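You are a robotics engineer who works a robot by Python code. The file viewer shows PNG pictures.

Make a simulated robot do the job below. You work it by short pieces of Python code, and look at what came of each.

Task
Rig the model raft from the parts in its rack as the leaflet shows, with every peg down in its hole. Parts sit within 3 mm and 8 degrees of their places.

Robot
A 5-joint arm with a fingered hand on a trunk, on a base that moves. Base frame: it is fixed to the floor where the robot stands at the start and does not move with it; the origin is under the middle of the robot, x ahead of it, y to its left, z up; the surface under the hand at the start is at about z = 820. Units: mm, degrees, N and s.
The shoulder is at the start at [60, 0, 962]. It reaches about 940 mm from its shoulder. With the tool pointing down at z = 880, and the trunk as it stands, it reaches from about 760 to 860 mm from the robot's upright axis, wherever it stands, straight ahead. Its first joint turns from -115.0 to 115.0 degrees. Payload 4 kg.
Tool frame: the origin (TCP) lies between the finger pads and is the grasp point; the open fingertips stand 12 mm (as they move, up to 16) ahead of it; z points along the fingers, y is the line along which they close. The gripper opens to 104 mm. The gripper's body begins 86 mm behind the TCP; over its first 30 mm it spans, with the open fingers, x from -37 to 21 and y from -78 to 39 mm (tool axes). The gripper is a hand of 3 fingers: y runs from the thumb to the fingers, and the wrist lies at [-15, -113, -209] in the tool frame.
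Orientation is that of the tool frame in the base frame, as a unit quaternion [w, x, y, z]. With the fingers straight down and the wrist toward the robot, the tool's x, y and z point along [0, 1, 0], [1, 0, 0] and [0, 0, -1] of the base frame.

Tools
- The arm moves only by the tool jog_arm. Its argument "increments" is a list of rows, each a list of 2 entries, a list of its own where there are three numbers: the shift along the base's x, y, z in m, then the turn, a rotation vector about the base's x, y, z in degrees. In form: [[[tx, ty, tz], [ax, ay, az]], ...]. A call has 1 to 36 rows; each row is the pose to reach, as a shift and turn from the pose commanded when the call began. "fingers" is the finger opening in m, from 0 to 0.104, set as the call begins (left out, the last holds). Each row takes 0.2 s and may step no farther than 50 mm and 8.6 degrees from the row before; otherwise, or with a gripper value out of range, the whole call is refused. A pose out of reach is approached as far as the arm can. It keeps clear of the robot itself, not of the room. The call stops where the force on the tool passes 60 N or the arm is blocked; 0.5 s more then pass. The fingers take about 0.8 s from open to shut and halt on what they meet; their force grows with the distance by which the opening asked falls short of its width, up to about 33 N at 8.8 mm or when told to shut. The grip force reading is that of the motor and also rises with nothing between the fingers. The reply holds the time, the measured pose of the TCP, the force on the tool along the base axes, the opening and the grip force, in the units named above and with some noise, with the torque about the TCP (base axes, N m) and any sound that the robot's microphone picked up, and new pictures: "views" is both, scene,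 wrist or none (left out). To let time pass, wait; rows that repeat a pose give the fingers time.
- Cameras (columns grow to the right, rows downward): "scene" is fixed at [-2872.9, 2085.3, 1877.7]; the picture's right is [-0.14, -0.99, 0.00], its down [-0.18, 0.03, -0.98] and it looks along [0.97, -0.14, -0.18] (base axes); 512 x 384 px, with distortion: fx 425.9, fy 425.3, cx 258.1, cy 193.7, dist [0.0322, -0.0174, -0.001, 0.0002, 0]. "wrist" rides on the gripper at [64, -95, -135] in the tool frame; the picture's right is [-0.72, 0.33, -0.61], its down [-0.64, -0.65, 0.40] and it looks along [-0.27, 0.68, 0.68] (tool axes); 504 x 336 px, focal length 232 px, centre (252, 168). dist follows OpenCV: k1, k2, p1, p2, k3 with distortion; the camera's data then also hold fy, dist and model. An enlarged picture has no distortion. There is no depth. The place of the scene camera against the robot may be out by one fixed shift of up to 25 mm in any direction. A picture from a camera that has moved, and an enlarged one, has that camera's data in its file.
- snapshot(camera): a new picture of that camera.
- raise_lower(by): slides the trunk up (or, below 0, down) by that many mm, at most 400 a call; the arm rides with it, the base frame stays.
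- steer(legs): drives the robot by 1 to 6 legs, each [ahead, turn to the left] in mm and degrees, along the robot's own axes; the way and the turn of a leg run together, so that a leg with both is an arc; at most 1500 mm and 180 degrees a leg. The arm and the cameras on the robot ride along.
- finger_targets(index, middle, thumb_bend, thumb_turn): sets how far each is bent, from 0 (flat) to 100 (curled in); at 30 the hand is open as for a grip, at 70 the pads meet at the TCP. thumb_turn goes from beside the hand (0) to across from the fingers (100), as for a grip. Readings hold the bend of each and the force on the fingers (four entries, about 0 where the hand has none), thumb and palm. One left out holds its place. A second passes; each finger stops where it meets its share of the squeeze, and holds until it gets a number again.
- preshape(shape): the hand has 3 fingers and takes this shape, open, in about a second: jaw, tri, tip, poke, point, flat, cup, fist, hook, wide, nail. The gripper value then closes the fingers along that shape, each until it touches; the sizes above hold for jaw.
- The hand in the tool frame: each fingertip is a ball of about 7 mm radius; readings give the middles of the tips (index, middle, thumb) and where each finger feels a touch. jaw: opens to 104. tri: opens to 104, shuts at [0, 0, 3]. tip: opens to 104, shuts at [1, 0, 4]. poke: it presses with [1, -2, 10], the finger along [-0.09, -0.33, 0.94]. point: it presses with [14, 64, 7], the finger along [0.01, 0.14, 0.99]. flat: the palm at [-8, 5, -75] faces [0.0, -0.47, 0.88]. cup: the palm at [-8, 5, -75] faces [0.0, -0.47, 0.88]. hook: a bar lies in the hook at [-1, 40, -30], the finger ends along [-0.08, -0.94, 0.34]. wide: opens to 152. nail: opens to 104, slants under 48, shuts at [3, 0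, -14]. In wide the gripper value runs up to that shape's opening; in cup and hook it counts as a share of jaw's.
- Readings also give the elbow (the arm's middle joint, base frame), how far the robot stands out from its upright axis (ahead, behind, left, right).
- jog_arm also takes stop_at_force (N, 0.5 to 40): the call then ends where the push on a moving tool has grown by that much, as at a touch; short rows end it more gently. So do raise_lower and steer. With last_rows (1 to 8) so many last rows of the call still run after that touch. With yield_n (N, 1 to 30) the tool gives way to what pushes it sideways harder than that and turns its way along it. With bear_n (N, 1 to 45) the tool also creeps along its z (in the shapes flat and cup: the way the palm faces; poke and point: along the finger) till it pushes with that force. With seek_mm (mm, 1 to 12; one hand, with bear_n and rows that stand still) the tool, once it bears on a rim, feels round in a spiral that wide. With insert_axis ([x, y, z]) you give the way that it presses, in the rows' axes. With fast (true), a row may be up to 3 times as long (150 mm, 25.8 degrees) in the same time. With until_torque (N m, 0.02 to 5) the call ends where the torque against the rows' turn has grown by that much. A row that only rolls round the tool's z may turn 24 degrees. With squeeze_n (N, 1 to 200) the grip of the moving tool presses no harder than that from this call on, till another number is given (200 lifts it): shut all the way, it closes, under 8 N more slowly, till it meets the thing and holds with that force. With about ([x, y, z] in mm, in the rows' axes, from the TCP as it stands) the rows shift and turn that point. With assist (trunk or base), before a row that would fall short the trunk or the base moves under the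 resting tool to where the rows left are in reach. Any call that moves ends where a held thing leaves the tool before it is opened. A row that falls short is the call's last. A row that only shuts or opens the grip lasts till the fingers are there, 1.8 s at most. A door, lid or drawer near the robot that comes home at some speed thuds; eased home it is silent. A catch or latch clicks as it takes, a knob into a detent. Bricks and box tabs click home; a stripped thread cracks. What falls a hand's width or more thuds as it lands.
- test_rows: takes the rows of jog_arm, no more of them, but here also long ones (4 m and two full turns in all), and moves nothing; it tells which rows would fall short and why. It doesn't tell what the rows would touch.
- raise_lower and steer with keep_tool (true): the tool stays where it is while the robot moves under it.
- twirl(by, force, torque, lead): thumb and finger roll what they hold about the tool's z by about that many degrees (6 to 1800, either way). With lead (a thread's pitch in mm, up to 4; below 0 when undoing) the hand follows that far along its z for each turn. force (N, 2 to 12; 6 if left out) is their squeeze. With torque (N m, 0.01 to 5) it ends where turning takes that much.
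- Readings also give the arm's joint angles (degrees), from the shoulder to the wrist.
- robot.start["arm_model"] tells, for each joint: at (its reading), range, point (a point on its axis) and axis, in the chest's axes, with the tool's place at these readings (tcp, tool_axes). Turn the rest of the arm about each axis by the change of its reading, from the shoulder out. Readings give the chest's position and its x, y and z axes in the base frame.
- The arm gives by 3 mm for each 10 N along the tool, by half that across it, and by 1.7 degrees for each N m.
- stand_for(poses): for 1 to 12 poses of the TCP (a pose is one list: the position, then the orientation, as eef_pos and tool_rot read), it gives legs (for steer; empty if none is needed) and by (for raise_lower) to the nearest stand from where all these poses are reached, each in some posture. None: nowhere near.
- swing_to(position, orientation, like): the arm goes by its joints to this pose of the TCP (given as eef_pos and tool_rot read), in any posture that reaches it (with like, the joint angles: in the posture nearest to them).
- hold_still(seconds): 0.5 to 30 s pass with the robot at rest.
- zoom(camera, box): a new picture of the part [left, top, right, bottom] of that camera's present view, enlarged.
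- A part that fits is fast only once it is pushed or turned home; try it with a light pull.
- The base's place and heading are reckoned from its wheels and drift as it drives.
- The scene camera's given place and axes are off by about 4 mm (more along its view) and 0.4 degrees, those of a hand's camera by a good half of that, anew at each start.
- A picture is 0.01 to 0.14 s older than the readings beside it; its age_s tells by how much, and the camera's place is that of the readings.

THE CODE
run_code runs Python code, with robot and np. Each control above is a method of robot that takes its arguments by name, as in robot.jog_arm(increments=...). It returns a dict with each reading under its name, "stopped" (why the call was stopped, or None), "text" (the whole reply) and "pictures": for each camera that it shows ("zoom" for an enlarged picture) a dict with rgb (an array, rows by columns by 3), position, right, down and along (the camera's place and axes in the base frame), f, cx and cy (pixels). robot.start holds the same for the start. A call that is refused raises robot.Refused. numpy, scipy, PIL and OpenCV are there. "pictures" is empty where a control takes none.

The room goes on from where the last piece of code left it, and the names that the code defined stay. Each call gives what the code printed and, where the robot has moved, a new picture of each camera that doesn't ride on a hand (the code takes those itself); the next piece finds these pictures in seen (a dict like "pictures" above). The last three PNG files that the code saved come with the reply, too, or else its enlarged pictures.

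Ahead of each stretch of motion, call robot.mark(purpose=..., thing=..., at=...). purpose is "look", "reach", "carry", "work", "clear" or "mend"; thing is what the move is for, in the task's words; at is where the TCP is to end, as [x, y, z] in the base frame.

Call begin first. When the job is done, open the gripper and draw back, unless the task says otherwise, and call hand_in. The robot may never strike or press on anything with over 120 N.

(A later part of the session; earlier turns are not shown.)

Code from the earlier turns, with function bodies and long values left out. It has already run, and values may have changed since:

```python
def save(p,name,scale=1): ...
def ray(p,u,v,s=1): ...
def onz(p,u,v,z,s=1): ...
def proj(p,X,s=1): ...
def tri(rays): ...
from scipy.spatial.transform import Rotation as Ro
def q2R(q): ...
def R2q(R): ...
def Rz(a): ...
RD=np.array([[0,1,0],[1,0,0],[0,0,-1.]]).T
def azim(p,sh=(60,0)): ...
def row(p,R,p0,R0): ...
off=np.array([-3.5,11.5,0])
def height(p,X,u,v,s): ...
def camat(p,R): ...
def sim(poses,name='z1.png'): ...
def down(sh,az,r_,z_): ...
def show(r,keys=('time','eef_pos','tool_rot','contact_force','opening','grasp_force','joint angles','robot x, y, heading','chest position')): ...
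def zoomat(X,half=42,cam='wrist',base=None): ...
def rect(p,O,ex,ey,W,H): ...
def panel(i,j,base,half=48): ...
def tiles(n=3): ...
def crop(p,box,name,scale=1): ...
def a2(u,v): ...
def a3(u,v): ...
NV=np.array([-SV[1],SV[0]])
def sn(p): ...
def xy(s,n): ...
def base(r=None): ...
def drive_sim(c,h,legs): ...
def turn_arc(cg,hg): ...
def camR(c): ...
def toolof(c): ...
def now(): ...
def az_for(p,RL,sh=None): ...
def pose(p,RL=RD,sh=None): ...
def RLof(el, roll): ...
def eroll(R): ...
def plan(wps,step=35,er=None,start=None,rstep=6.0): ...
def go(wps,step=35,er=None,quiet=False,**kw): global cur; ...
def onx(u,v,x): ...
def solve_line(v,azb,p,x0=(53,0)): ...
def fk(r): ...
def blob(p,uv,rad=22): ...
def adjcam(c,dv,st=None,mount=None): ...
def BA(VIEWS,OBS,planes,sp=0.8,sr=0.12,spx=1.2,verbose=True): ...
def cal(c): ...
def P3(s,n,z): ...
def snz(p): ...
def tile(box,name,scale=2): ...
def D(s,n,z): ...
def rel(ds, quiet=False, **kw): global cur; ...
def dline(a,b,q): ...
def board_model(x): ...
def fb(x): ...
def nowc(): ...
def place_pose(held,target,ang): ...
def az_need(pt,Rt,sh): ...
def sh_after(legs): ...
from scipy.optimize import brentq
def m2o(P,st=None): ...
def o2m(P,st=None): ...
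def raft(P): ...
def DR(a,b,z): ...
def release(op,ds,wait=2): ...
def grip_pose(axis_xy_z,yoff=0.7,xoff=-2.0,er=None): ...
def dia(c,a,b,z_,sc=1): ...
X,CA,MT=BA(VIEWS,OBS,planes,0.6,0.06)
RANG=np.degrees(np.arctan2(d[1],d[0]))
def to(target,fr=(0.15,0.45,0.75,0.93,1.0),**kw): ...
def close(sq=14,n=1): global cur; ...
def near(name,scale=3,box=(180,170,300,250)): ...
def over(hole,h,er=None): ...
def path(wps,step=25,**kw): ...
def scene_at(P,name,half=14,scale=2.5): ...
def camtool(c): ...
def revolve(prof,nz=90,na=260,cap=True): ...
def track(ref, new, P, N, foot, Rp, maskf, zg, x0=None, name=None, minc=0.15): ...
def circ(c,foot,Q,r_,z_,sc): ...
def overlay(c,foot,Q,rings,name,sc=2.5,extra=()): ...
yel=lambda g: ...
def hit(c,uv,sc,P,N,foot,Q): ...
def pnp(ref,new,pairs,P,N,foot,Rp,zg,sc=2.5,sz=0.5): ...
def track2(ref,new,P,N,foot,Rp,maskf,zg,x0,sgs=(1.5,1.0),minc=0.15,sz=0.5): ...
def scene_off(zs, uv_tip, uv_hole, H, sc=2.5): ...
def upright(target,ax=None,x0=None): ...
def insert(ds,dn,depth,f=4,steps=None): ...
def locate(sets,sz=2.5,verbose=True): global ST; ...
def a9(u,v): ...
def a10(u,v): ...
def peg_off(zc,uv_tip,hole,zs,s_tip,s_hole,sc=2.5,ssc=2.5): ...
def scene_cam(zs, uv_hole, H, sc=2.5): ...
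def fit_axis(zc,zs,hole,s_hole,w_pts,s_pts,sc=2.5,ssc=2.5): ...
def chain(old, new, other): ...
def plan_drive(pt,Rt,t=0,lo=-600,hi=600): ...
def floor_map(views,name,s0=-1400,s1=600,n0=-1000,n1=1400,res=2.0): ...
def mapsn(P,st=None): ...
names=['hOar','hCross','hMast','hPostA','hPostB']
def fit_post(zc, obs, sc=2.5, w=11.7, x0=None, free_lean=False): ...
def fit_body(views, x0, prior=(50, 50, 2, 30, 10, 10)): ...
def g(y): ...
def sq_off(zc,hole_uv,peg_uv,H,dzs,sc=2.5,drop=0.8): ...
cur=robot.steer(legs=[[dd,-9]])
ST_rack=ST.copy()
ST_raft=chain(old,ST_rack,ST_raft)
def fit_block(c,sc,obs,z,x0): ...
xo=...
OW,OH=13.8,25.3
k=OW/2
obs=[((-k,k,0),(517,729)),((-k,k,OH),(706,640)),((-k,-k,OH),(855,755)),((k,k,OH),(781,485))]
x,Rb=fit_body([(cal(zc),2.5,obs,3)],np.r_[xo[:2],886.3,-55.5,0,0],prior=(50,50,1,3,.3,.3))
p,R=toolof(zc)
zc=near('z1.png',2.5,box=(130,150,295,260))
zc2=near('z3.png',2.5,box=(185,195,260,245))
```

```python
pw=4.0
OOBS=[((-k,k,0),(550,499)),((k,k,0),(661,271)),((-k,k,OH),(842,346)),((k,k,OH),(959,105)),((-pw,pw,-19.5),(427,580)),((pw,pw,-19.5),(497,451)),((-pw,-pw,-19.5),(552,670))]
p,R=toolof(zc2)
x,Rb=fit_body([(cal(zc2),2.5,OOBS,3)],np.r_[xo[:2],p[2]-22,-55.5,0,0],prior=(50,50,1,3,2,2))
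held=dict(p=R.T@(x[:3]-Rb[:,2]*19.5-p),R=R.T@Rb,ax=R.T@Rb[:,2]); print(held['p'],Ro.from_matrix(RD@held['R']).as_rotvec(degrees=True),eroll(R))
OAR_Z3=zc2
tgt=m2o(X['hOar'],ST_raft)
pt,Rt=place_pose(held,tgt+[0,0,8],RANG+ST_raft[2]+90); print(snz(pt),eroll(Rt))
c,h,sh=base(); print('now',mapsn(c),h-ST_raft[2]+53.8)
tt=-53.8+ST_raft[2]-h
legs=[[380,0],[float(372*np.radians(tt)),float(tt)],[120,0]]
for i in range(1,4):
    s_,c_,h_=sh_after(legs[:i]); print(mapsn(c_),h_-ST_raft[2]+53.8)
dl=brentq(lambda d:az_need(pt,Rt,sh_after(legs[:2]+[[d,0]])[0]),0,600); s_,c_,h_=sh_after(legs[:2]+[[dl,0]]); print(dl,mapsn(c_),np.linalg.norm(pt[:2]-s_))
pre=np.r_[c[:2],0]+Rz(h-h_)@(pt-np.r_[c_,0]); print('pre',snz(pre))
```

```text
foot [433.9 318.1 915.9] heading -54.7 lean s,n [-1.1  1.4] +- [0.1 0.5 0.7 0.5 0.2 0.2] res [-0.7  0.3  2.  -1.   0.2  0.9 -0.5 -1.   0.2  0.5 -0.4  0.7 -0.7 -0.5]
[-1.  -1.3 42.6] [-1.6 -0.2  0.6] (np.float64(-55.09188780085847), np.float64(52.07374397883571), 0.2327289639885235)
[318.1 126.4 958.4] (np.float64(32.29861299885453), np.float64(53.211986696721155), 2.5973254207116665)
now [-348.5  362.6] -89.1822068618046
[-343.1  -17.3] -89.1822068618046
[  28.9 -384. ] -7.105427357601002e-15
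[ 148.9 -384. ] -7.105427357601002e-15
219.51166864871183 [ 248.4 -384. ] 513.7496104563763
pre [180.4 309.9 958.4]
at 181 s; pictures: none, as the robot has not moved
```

```python
p,R=now(); er=eroll(Rt)[1:]
hi=np.r_[pre[:2]-8*NV,1070]
go([p+D(-12,-2,45),p*0.55+hi*0.45+[0,0,45],hi],step=36,er=er)
cur=robot.steer(legs=legs[:2]+[[dl-110,0]]); show(cur)
t=tiles(3); save(t,'w.png',1)
print({k:np.round(proj(cal(t),m2o(X[k],ST_raft))).tolist() for k in names})
print({k:np.round(proj(cal(t),m2o(X[k],ST_rack))).tolist() for k in ['rOar','rBasket','rBarrel','rBollard','rAnchor','rBenchA','rBenchB']})
```

```text
stopped: None | time=183.8 eef_pos=[665.8, 354.3, 1068.8] contact_force=[-0.6, -0.1, -0.9] opening=10.4 grasp_force=9.2 finger forces=[7.7, 0.1, 0.0, 0.0, 7.6, 0.0]
   tool [ 664.6  351.8 1069.1] err [-0.6  1.1 -0.9] az/el/roll [-57.85, 53.06, 2.44] rows 12
stopped: None | time=191.3 eef_pos=[540.8, 205.7, 1069.5] tool_rot=[-0.012, 0.508, 0.861, 0.005] contact_force=[-0.2, 0.4, 0.1] opening=10.4 grasp_force=8.9 joint angles=[-87.2, 6.2, 0.0, 114.1, 0.0, 22.9, 2.6] robot x, y, heading=[78.1, -25.8, -56.2] chest position=[76.5, -24.1, 1090.8]
{'hOar': [692.0, 816.0], 'hCross': [900.0, 948.0], 'hMast': [1057.0, 1048.0], 'hPostA': [1058.0, 947.0], 'hPostB': [1056.0, 1168.0]}
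{'rOar': [883.0, 606.0], 'rBasket': [787.0, 646.0], 'rBarrel': [935.0, 745.0], 'rBollard': [989.0, 781.0], 'rAnchor': [712.0, 596.0], 'rBenchA': [675.0, 466.0], 'rBenchB': [645.0, 527.0]}
at 191 s; pictures: scene, w.png
```

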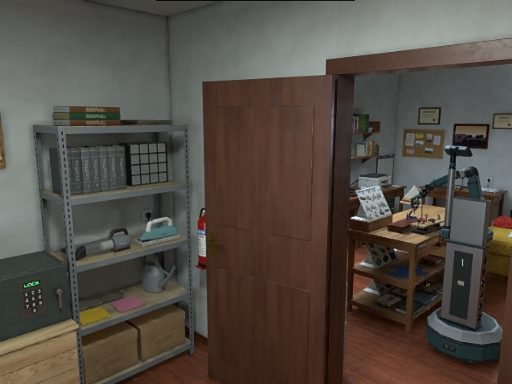

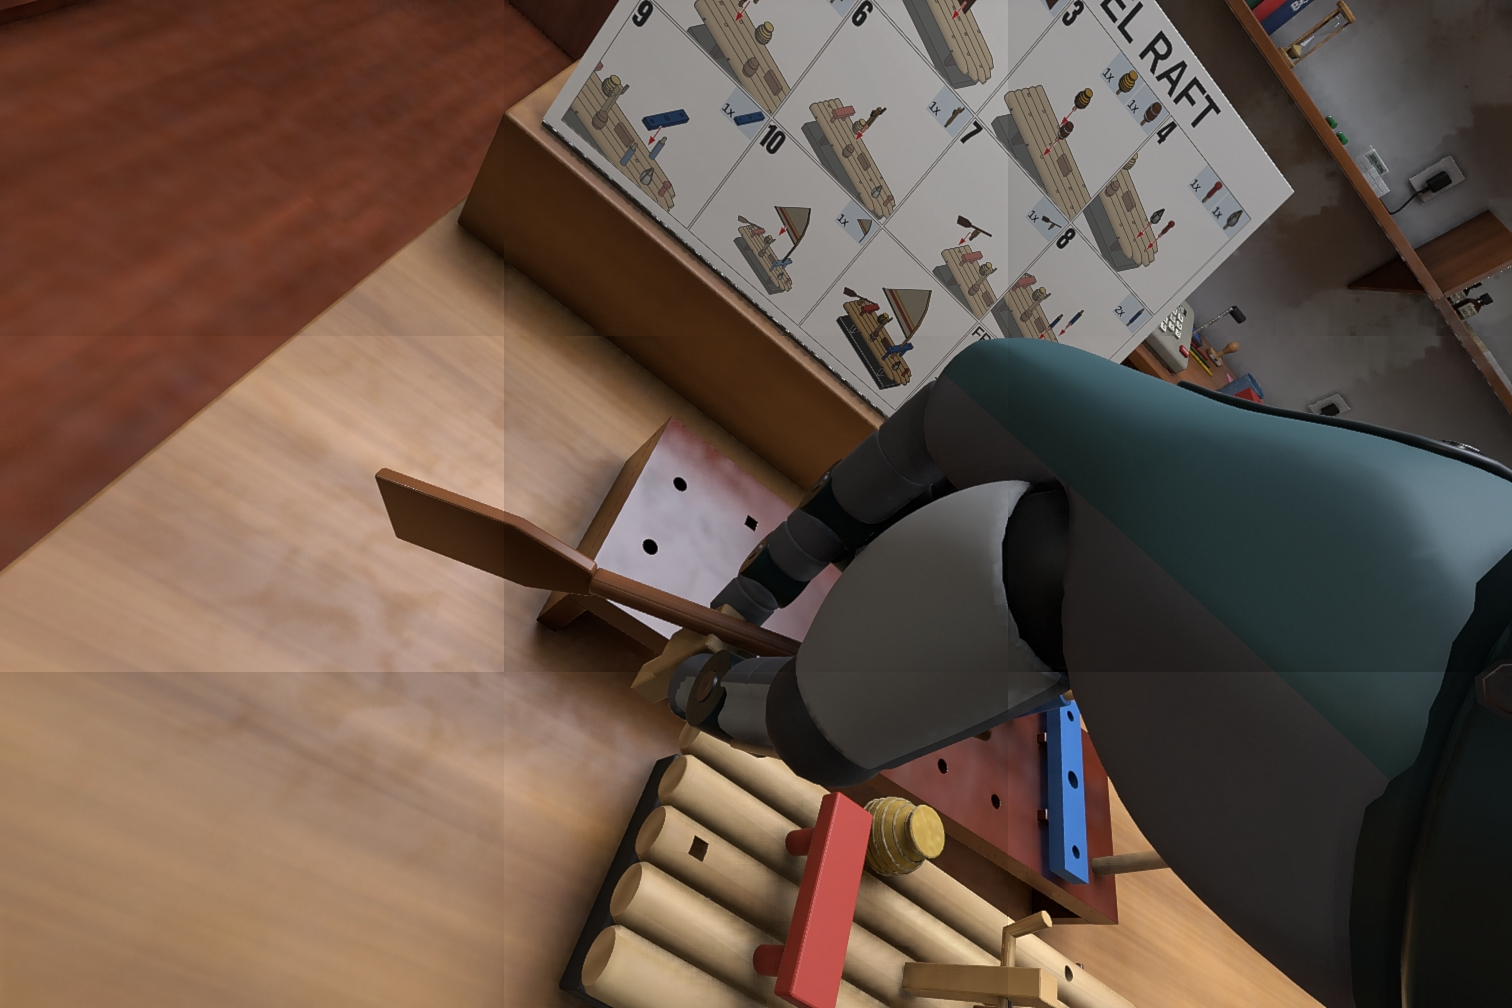

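```python
old=ST_rack.copy(); ST=ST_rack.copy()
locate([(t,{'rBenchA':(680,484),'rBenchB':(650,547),'rBarrel':(942.5,766),'rBollard':(995.5,801.5),'blueF':(1070,716),'blueM':(1073,779),'blueN':(1076,851)},1)]); ST_rack=ST.copy(); ST_raft=chain(old,ST_rack,ST_raft); print('chained',ST_raft)
print({k:np.round(proj(cal(t),m2o(X[k],ST_raft)),1).tolist() for k in ['hOar','hPostA']})
ST=ST_raft.copy(); locate([(t,{'hOar':(698.5,848),'hPostA':(1069,973)},1)],sz=0.7)
zc2=near('z3.png',2.5,box=(185,195,260,245))
zh=near('z1.png',2.5,box=(195,255,285,315))
```

```text
stand [-13.25, -25.99, -1.59, -1.59] {'rBenchA': [-0.3, 0.4], 'rBenchB': [0.1, -0.0], 'rBarrel': [-0.6, -0.7], 'rBollard': [0.2, -1.2], 'blueF': [0.6, -0.1], 'blueM': [0.1, 0.4], 'blueN': [0.0, 0.8]}
chained [ -5.6 -24.   -2.   -1.6]
{'hOar': [697.8, 845.1], 'hPostA': [1067.1, 971.8]}
stand [-6.51, -24.42, -1.86, -0.12] {'hOar': [-0.1, -0.0], 'hPostA': [0.2, -0.0]}
at 191 s; pictures: z3.png, z1.png
```

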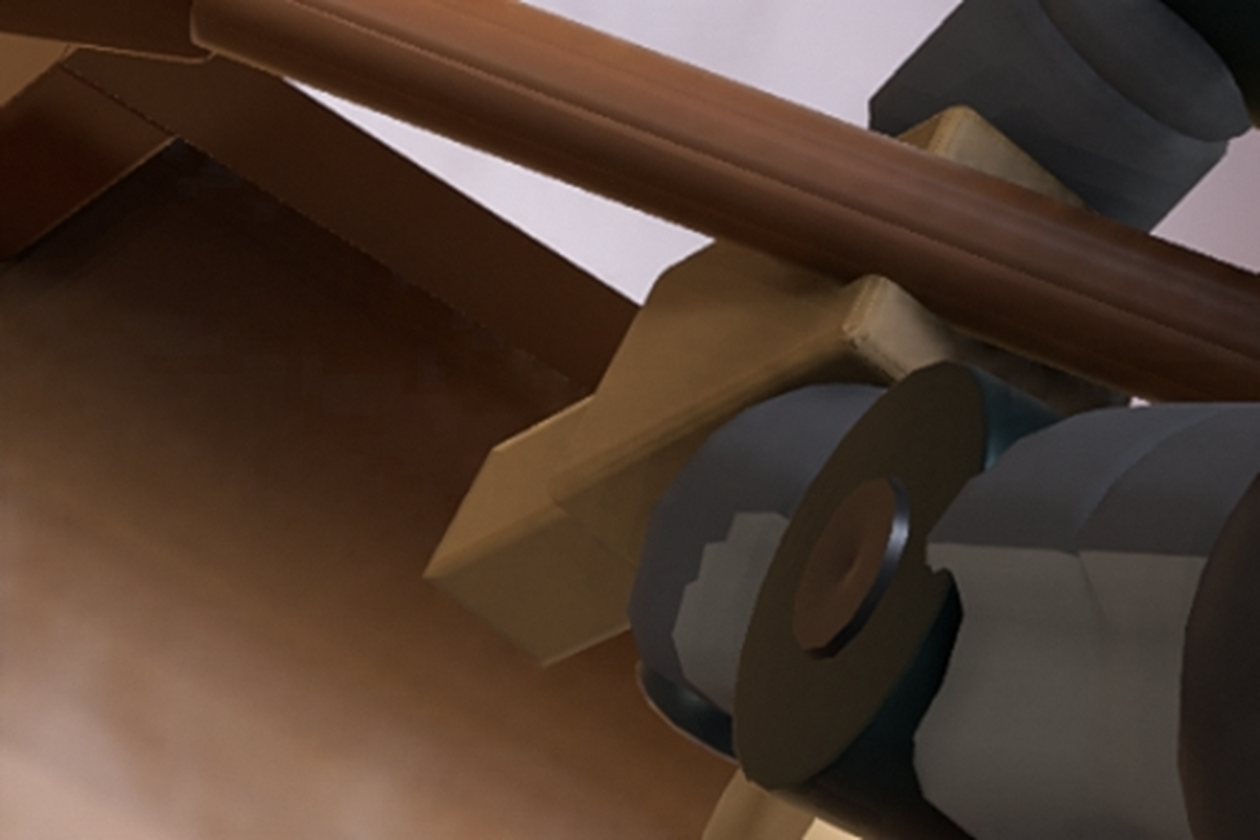

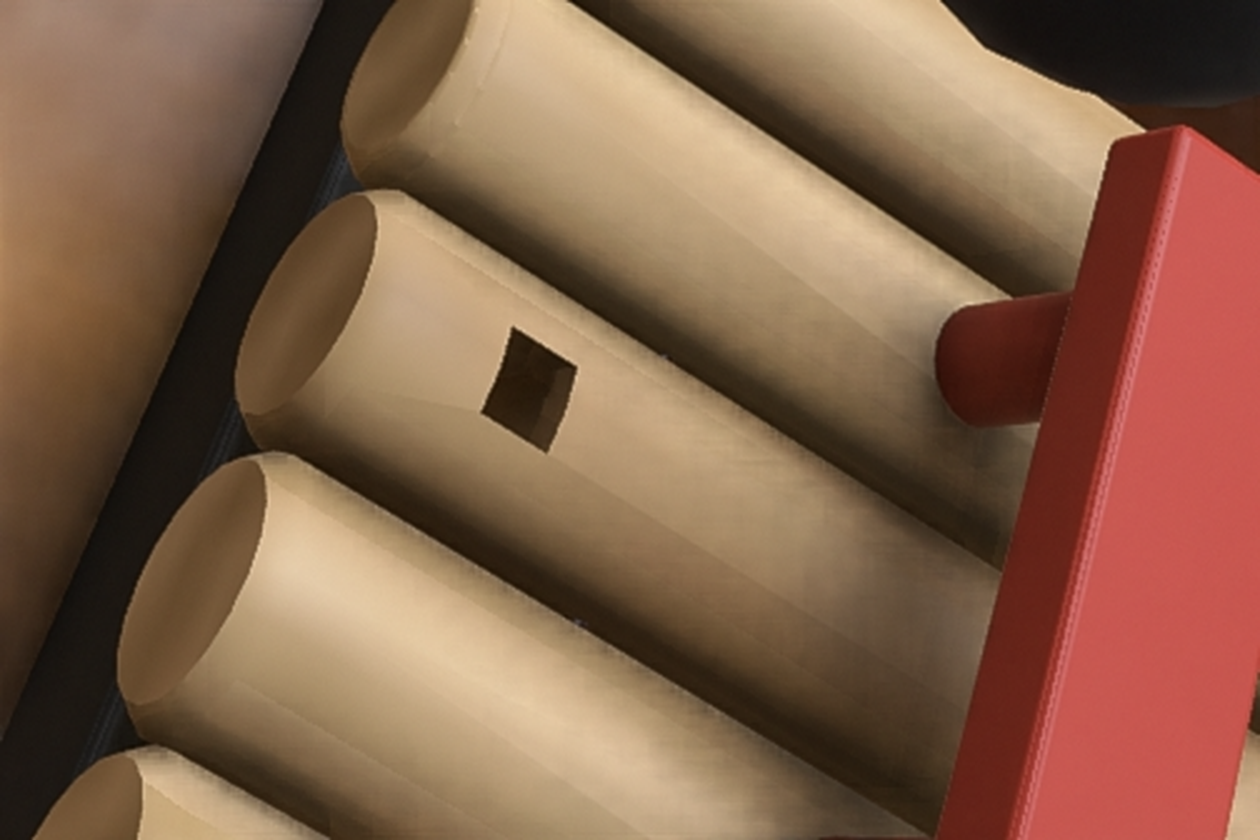

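```python
ST_raft=ST.copy(); ST_raft[2]=-1.93; ST=ST_raft.copy()
tgt=m2o(X['hOar'])
pt,Rt=place_pose(held,tgt+[0,0,8],RANG+ST[2]+90)
dd,pre=plan_drive(pt,Rt,0,0,300)
cur=robot.steer(legs=[[dd,0]]); show(cur)
t=tiles(3); save(t,'w.png',1)
print({k:np.round(proj(cal(t),m2o(X[k],ST_raft))).tolist() for k in names})
```

```text
drive 111.0182475359399 shoulder [ 306.1 -401.5] centre [ 246.1 -399. ] heading -56.13831261376673 pre [214.  119.1 960.4]
stopped: None | time=192.9 eef_pos=[602.6, 114.5, 1069.2] tool_rot=[-0.012, 0.508, 0.861, 0.005] contact_force=[0.5, -0.2, 0.2] opening=10.4 grasp_force=9.1 joint angles=[-87.2, 6.2, 0.0, 114.1, 0.0, 22.9, 2.6] robot x, y, heading=[138.6, -112.8, -56.4] chest position=[138.6, -114.6, 1091.3]
{'hOar': [491.0, 733.0], 'hCross': [749.0, 892.0], 'hMast': [939.0, 1009.0], 'hPostA': [951.0, 901.0], 'hPostB': [925.0, 1140.0]}
at 193 s; pictures: scene, w.png
```

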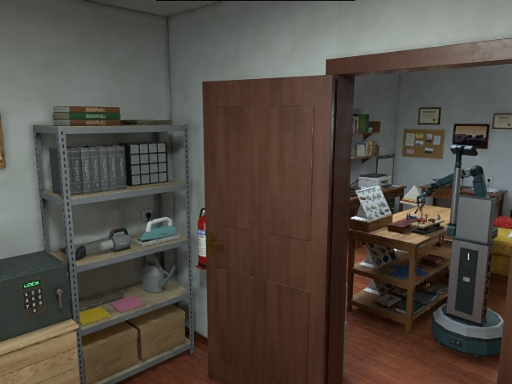

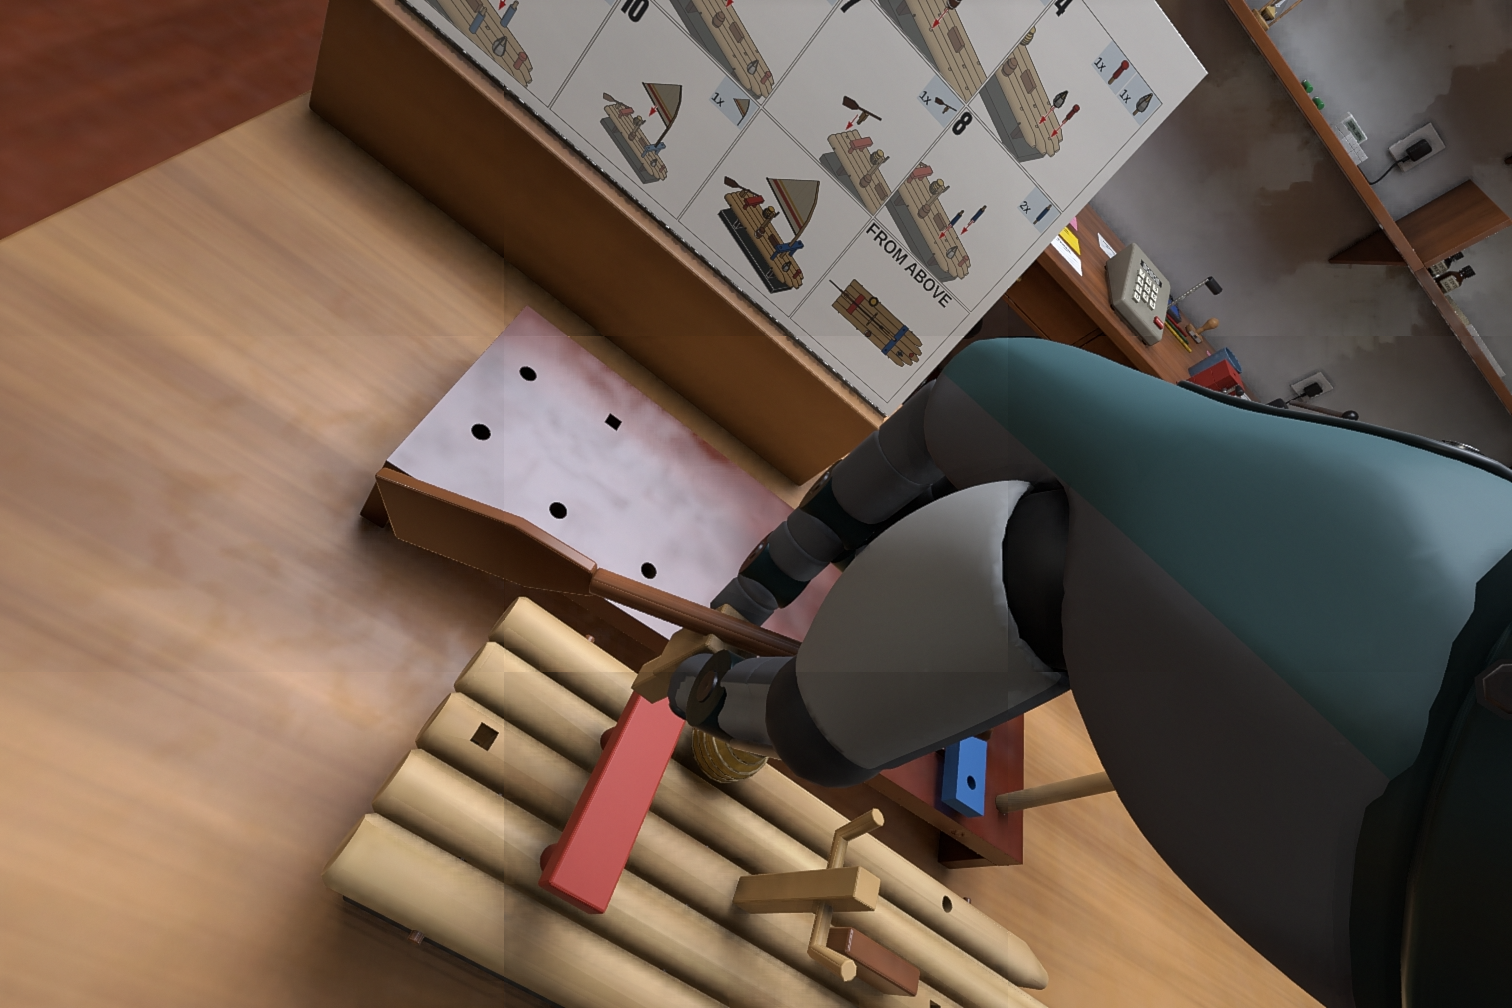

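```python
ST=ST_rack.copy()
locate([(t,{'rBenchA':(528,373.5),'rBenchB':(481,432),'rAnchor':(558,510.5),'rBasket':(648.5,570),'blueN':(970.5,782)},1)]); ST_rack=ST.copy()
ST=ST_raft.copy(); locate([(t,{'hOar':(484.7,736),'hPostA':(947,904)},1)],sz=0.7); ST_raft=ST.copy()
tgt=m2o(X['hOar'])
pt,er=upright(tgt+[0,0,8]); Rp=pose(pt,RLof(*er))@held['R']; print(snz(pt),er,'heading',np.degrees(np.arctan2(Rp[1,0],Rp[0,0])),'wanted',RANG+ST[2]+90)
robot.mark(purpose='carry',thing='oar',at=[float(x) for x in pt-[0,0,27]])
go([pt+[0,0,30],pt],step=28,er=er)
zc=near('z1.png',2.5,box=(185,205,260,255)); zs=scene_at(tgt+[0,0,15],'z2.png',half=8)
```

```text
stand [-15.82, -25.4, -1.67, -2.68] {'rBenchA': [-0.1, 0.3], 'rBenchB': [0.2, -0.2], 'rAnchor': [0.1, 0.1], 'rBasket': [-0.6, -0.3], 'blueN': [0.5, 0.0]}
stand [-9.07, -24.27, -1.91, -0.94] {'hOar': [-0.4, -0.1], 'hPostA': [1.2, -0.0]}
[323.3 112.6 959.6] (np.float64(53.211986735032426), np.float64(2.5947416743100504)) heading 30.82519663728981 wanted 30.817967041109164
stopped: None | time=194.6 eef_pos=[598.6, 124.3, 958.8] contact_force=[-1.2, -1.0, 0.7] opening=10.4 grasp_force=9.1 finger forces=[7.3, 0.1, 0.0, 0.0, 7.3, 0.0]
   tool [596.6 123.7 958.9] err [-0.2  0.1 -0.6] az/el/roll [32.16, 53.37, 2.48] rows 6
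at 195 s; pictures: scene, z1.png, z2.png
```

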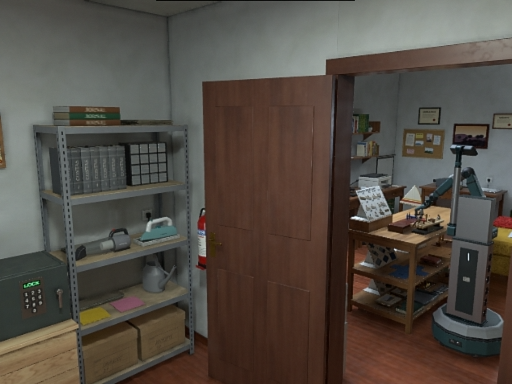

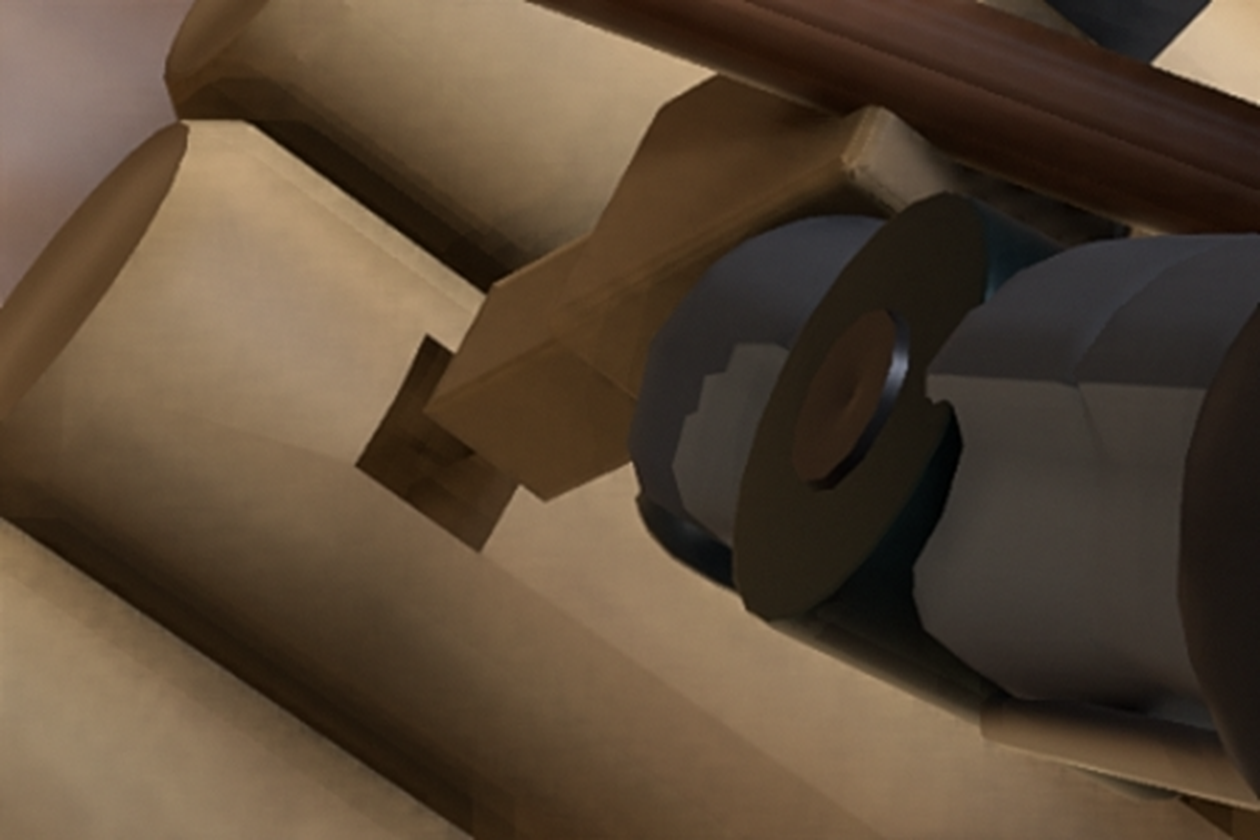

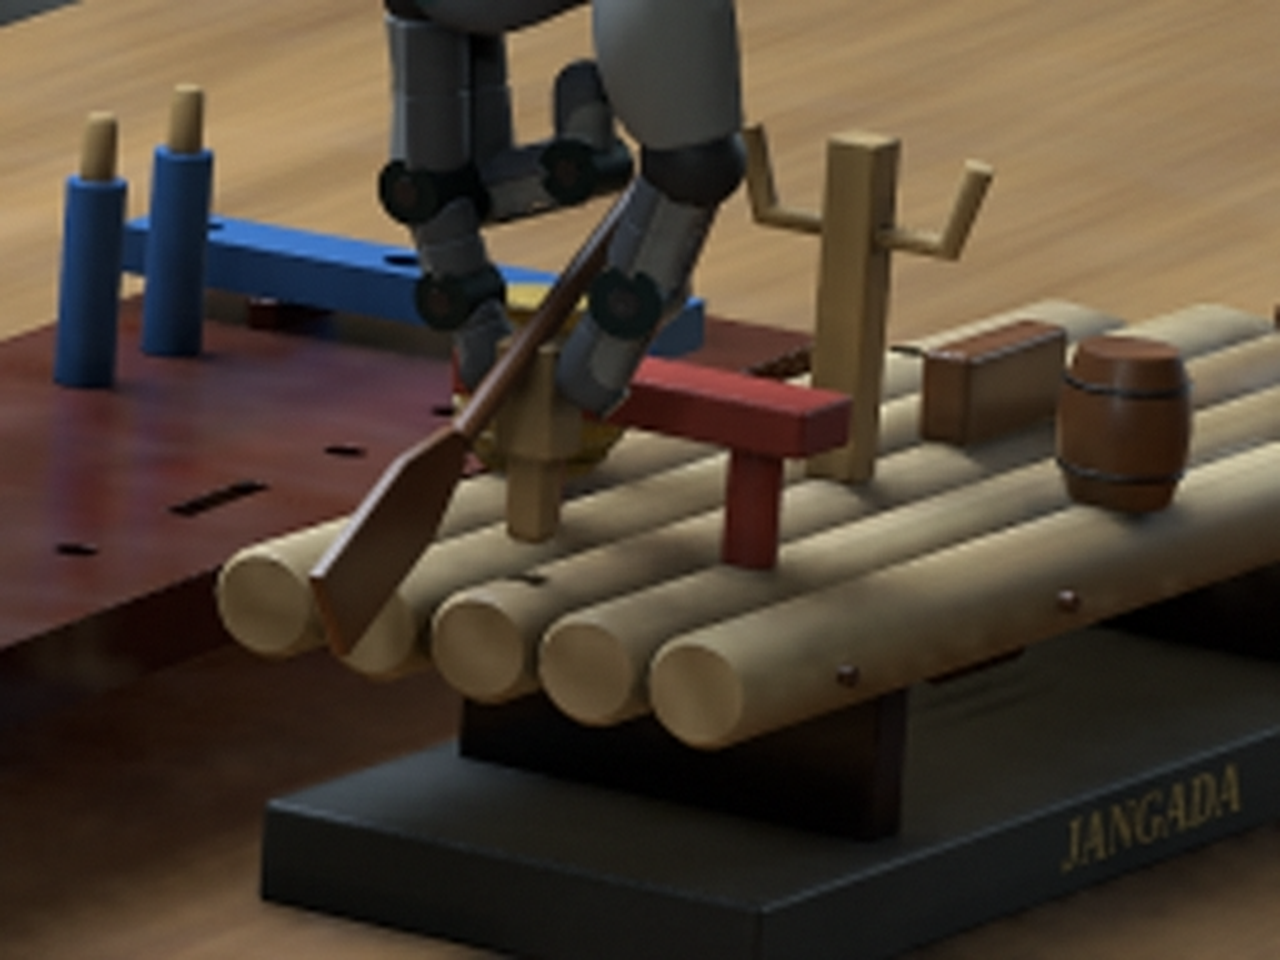

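```python
es=sq_off(zc,[(355,465),(427,334),(481,552)],[(424,411),(496,283),(545,501)],tgt,[7,8,9,10])
so=scene_off(zs,(531,537),(527,579),tgt); print(so,[round(float(e[:2]@so[2]),2) for e in es])
```

```text
hole [323.5 110.4 908.2] [8.32, 8.39] [30.4, 31.3]
dz 7 peg-hole [-0.6, 0.64] [8.11, 8.03] [29.5, 29.6]
dz 8 peg-hole [-0.99, 0.16] [8.06, 7.99] [29.5, 29.6]
dz 9 peg-hole [-1.38, -0.32] [8.02, 7.94] [29.5, 29.6]
dz 10 peg-hole [-1.76, -0.8] [7.97, 7.9] [29.5, 29.6]
(0.22, 9.8, [0.42, -0.91]) [-0.84, -0.56, -0.29, -0.01]
at 195 s; pictures: none, as the robot has not moved
```

```python
rel([D(1,0.3,-2.5),D(1.5,0.45,-5.5),D(1.5,0.45,-7.2),D(1.5,0.45,-7.2)],stop_at_force=2.5)
zc=near('z1.png',2.5,box=(190,212,250,252)); zs=zoomat(np.array(tgt+[0,0,10])-off,5,'scene',base=seen['scene'])
crop(zs,(136,132,296,252),'z2.png',7.5)
```

```text
stopped: None | time=195.5 contact_force=[0.2, -0.4, -0.9] opening=10.4 grasp_force=9.2 finger forces=[7.3, 0.0, 0.1, 0.0, 7.3, 0.0]
   tool snz [324.8 112.8 953. ] moved [ 1.6  0.4 -5.9] az/el/roll [31.75, 53.36, 2.27]
at 196 s; pictures: scene, z1.png, z2.png
```

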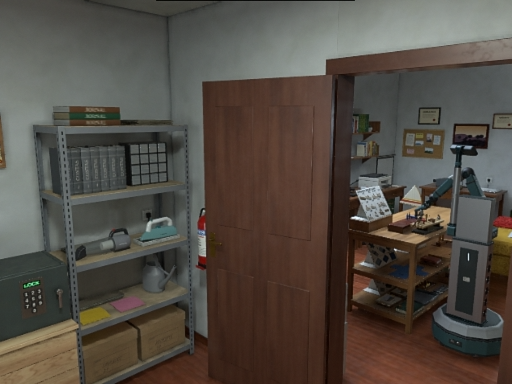

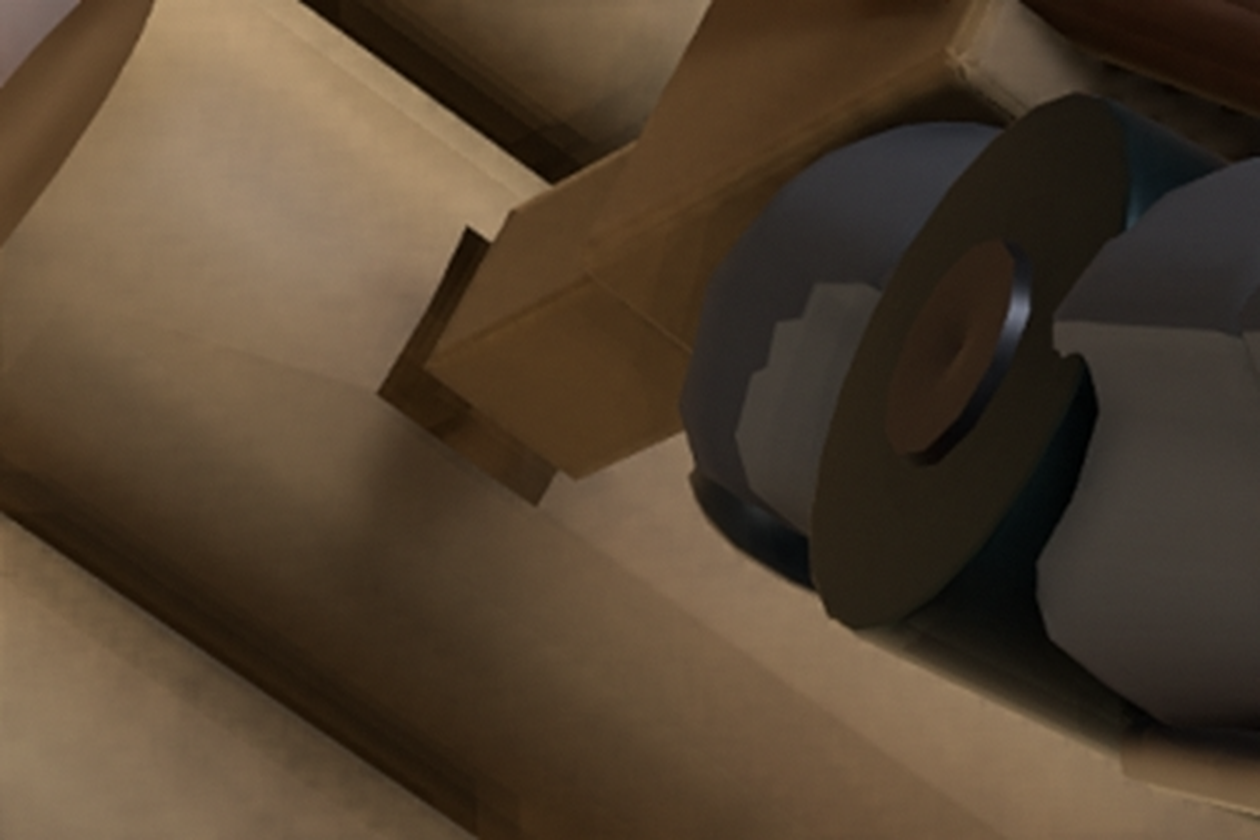

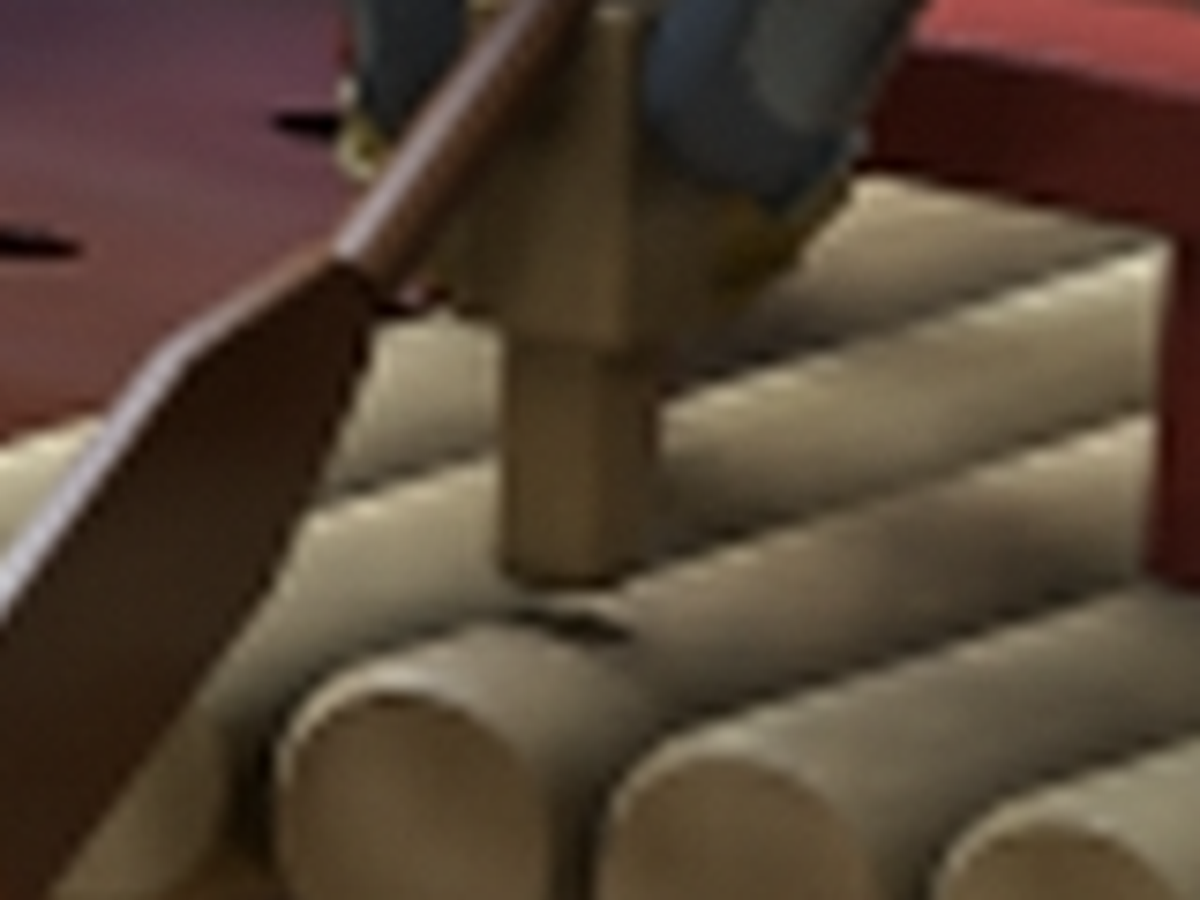

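```python
es=sq_off(zc,[(377,393),(467,225),(537,506)],[(421,367),(511,211),(575,481)],tgt,[2,2.5,3,3.5])
```

```text
hole [323.9 110.5 908.2] [8.35, 8.39] [30.7, 30.7]
dz 2 peg-hole [0.28, 0.31] [7.91, 8.13] [28.6, 29.6]
dz 2.5 peg-hole [0.08, 0.07] [7.89, 8.1] [28.6, 29.6]
dz 3 peg-hole [-0.11, -0.16] [7.87, 8.08] [28.6, 29.6]
dz 3.5 peg-hole [-0.31, -0.4] [7.85, 8.06] [28.6, 29.6]
at 196 s; pictures: none, as the robot has not moved
```

```python
insert(0.1,0.15,11,f=2.5,steps=[1.2,2.4,3.4,4.4,5.6,8,11])
zc=near('z1.png',2.5,box=(185,205,260,255))
```

```text
stopped: None | time=197.4 contact_force=[0.2, -0.5, 0.0] opening=10.4 grasp_force=8.7 finger forces=[7.6, 0.1, 0.1, 0.0, 7.2, 0.0]
   tool snz [326.1 114.5 941.8] moved [  1.3   1.7 -11.2] az/el/roll [32.09, 53.25, 2.4]
at 197 s; pictures: scene, z1.png
```

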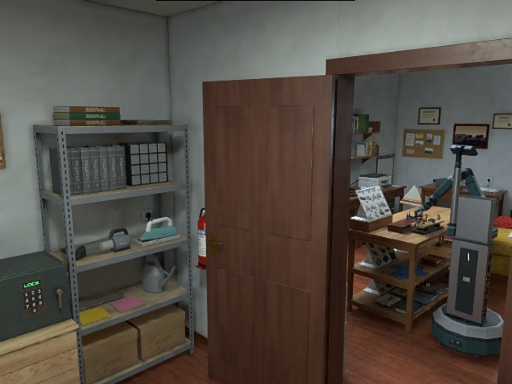

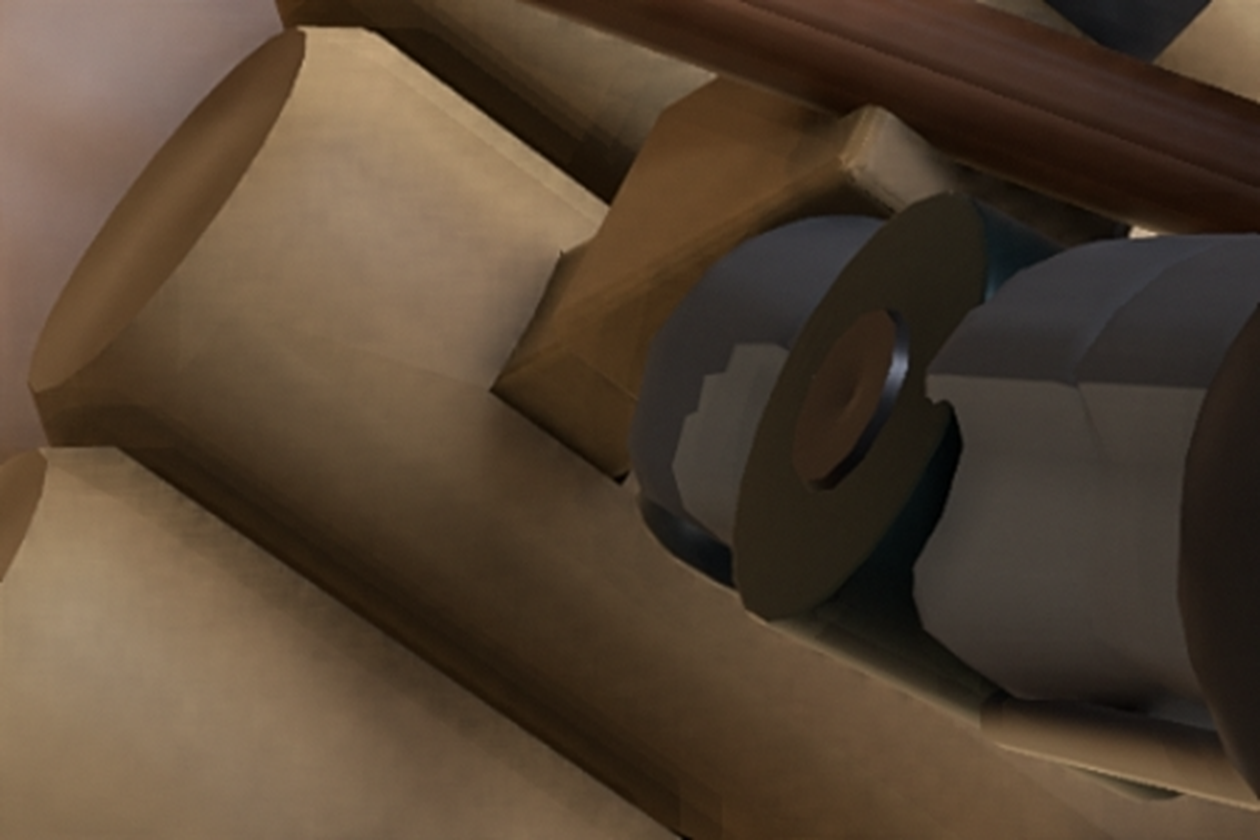

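```python
insert(0,0,14.5,f=3,steps=[3,6.5,9,10.5,11.5,12.3,13,13.7,14.5])
zc=near('z1.png',2.5,box=(185,205,260,255)); zs=scene_at(tgt+[0,0,15],'z2.png',half=8)
```

```text
stopped: stopped in row 9: the force on the tool changed by as much as was asked; the commanded pose now lies on the row's line, as far along as the tool got | time=199.6 contact_force=[0.1, -0.7, 2.1] opening=10.4 grasp_force=9.1 finger forces=[7.7, 0.0, 0.0, 0.0, 7.9, 0.0]
   tool snz [326.  113.6 931.3] moved [ -0.1  -0.9 -10.5] az/el/roll [31.97, 53.31, 2.28]
at 200 s; pictures: scene, z1.png, z2.png
```

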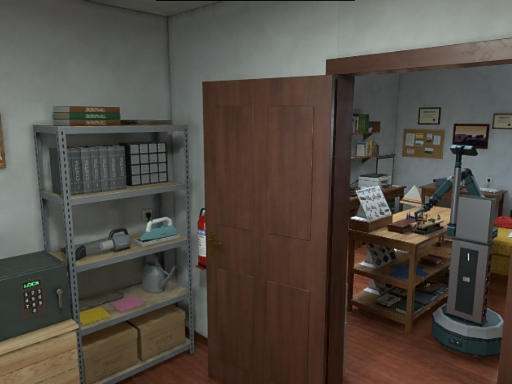

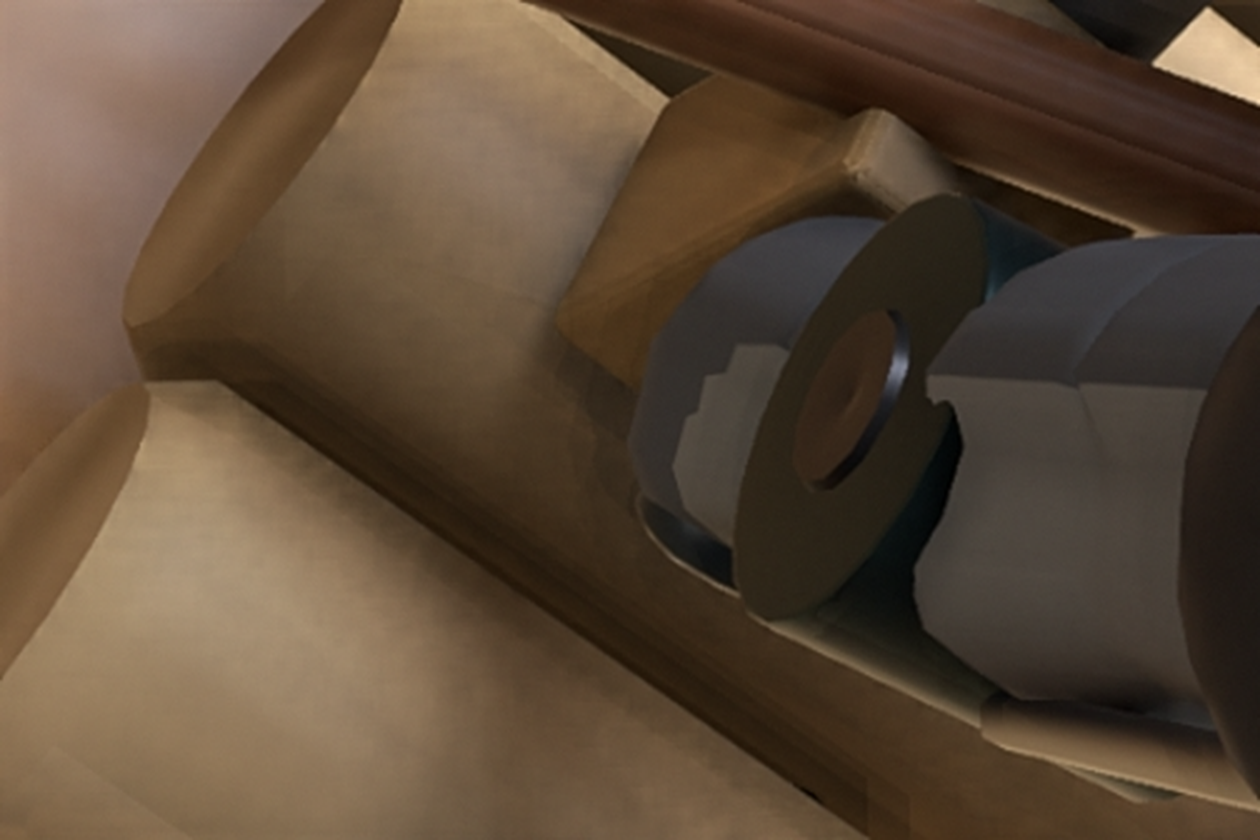

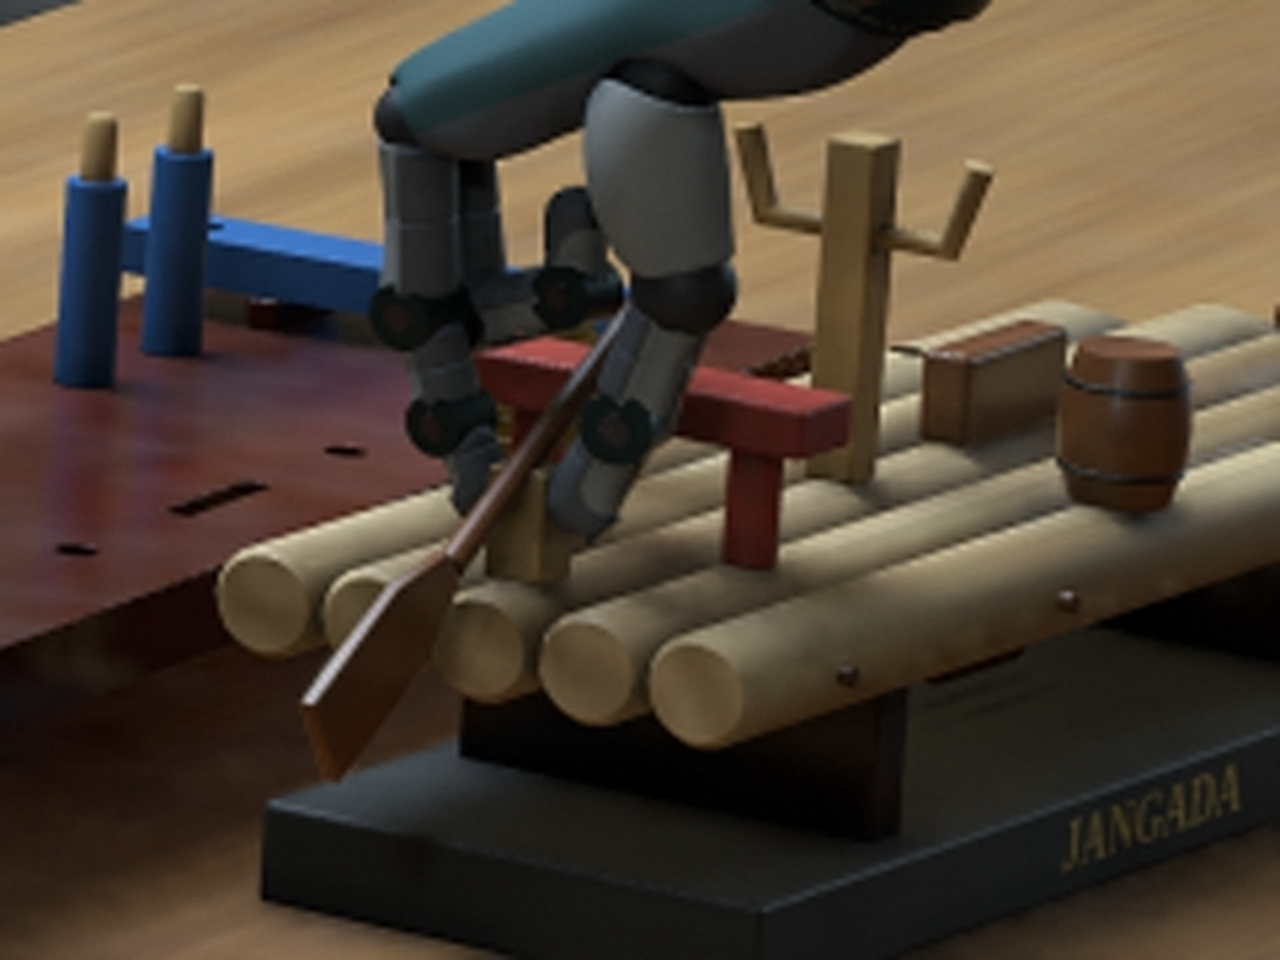

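```python
release(0.032,[D(0,0,5),D(0,0,18),D(0,2,40),D(0,10,65),D(0,22,85),D(0,30,94)],wait=2)
zs=scene_at(tgt+[0,0,25],'z2.png',half=8)
Pb=m2o(X['blueM'],ST_rack); Rt=Rz(-53.8+ST_rack[2]+90)@RD
ptb=Pb-Rt@np.array([-2.4,0,-10])
dd,pre=plan_drive(ptb,Rt,0,0,500)
THING='blue post'
PA=m2o(X['postATop'],ST_rack)
robot.mark(purpose='reach',thing='blue post',at=[float(x) for x in PA-[0,0,22]])
sh,c_,h_=sh_after([[dd,0]]); print(mapsn(c_),h_-ST_raft[2]+53.8)
```

```text
stopped: None | time=202.4 contact_force=[0.0, 0.5, 0.3] opening=33.4 grasp_force=0.1 finger forces=[0.0, 0.0, 0.1, 0.0, 0.0, 0.0]
   tool snz [ 327.1  142.7 1025. ] moved [ 1.1 29.1 93.7] az/el/roll [32.17, 53.33, 2.51]
drive 306.0481022903175 shoulder [ 610.8 -412.8] centre [ 550.9 -410.3] heading -56.158970457760894 pre [309.7 280.2 894.7]
[ 554.7 -385.3] -0.44536570890108607
at 202 s; pictures: scene, z2.png
```

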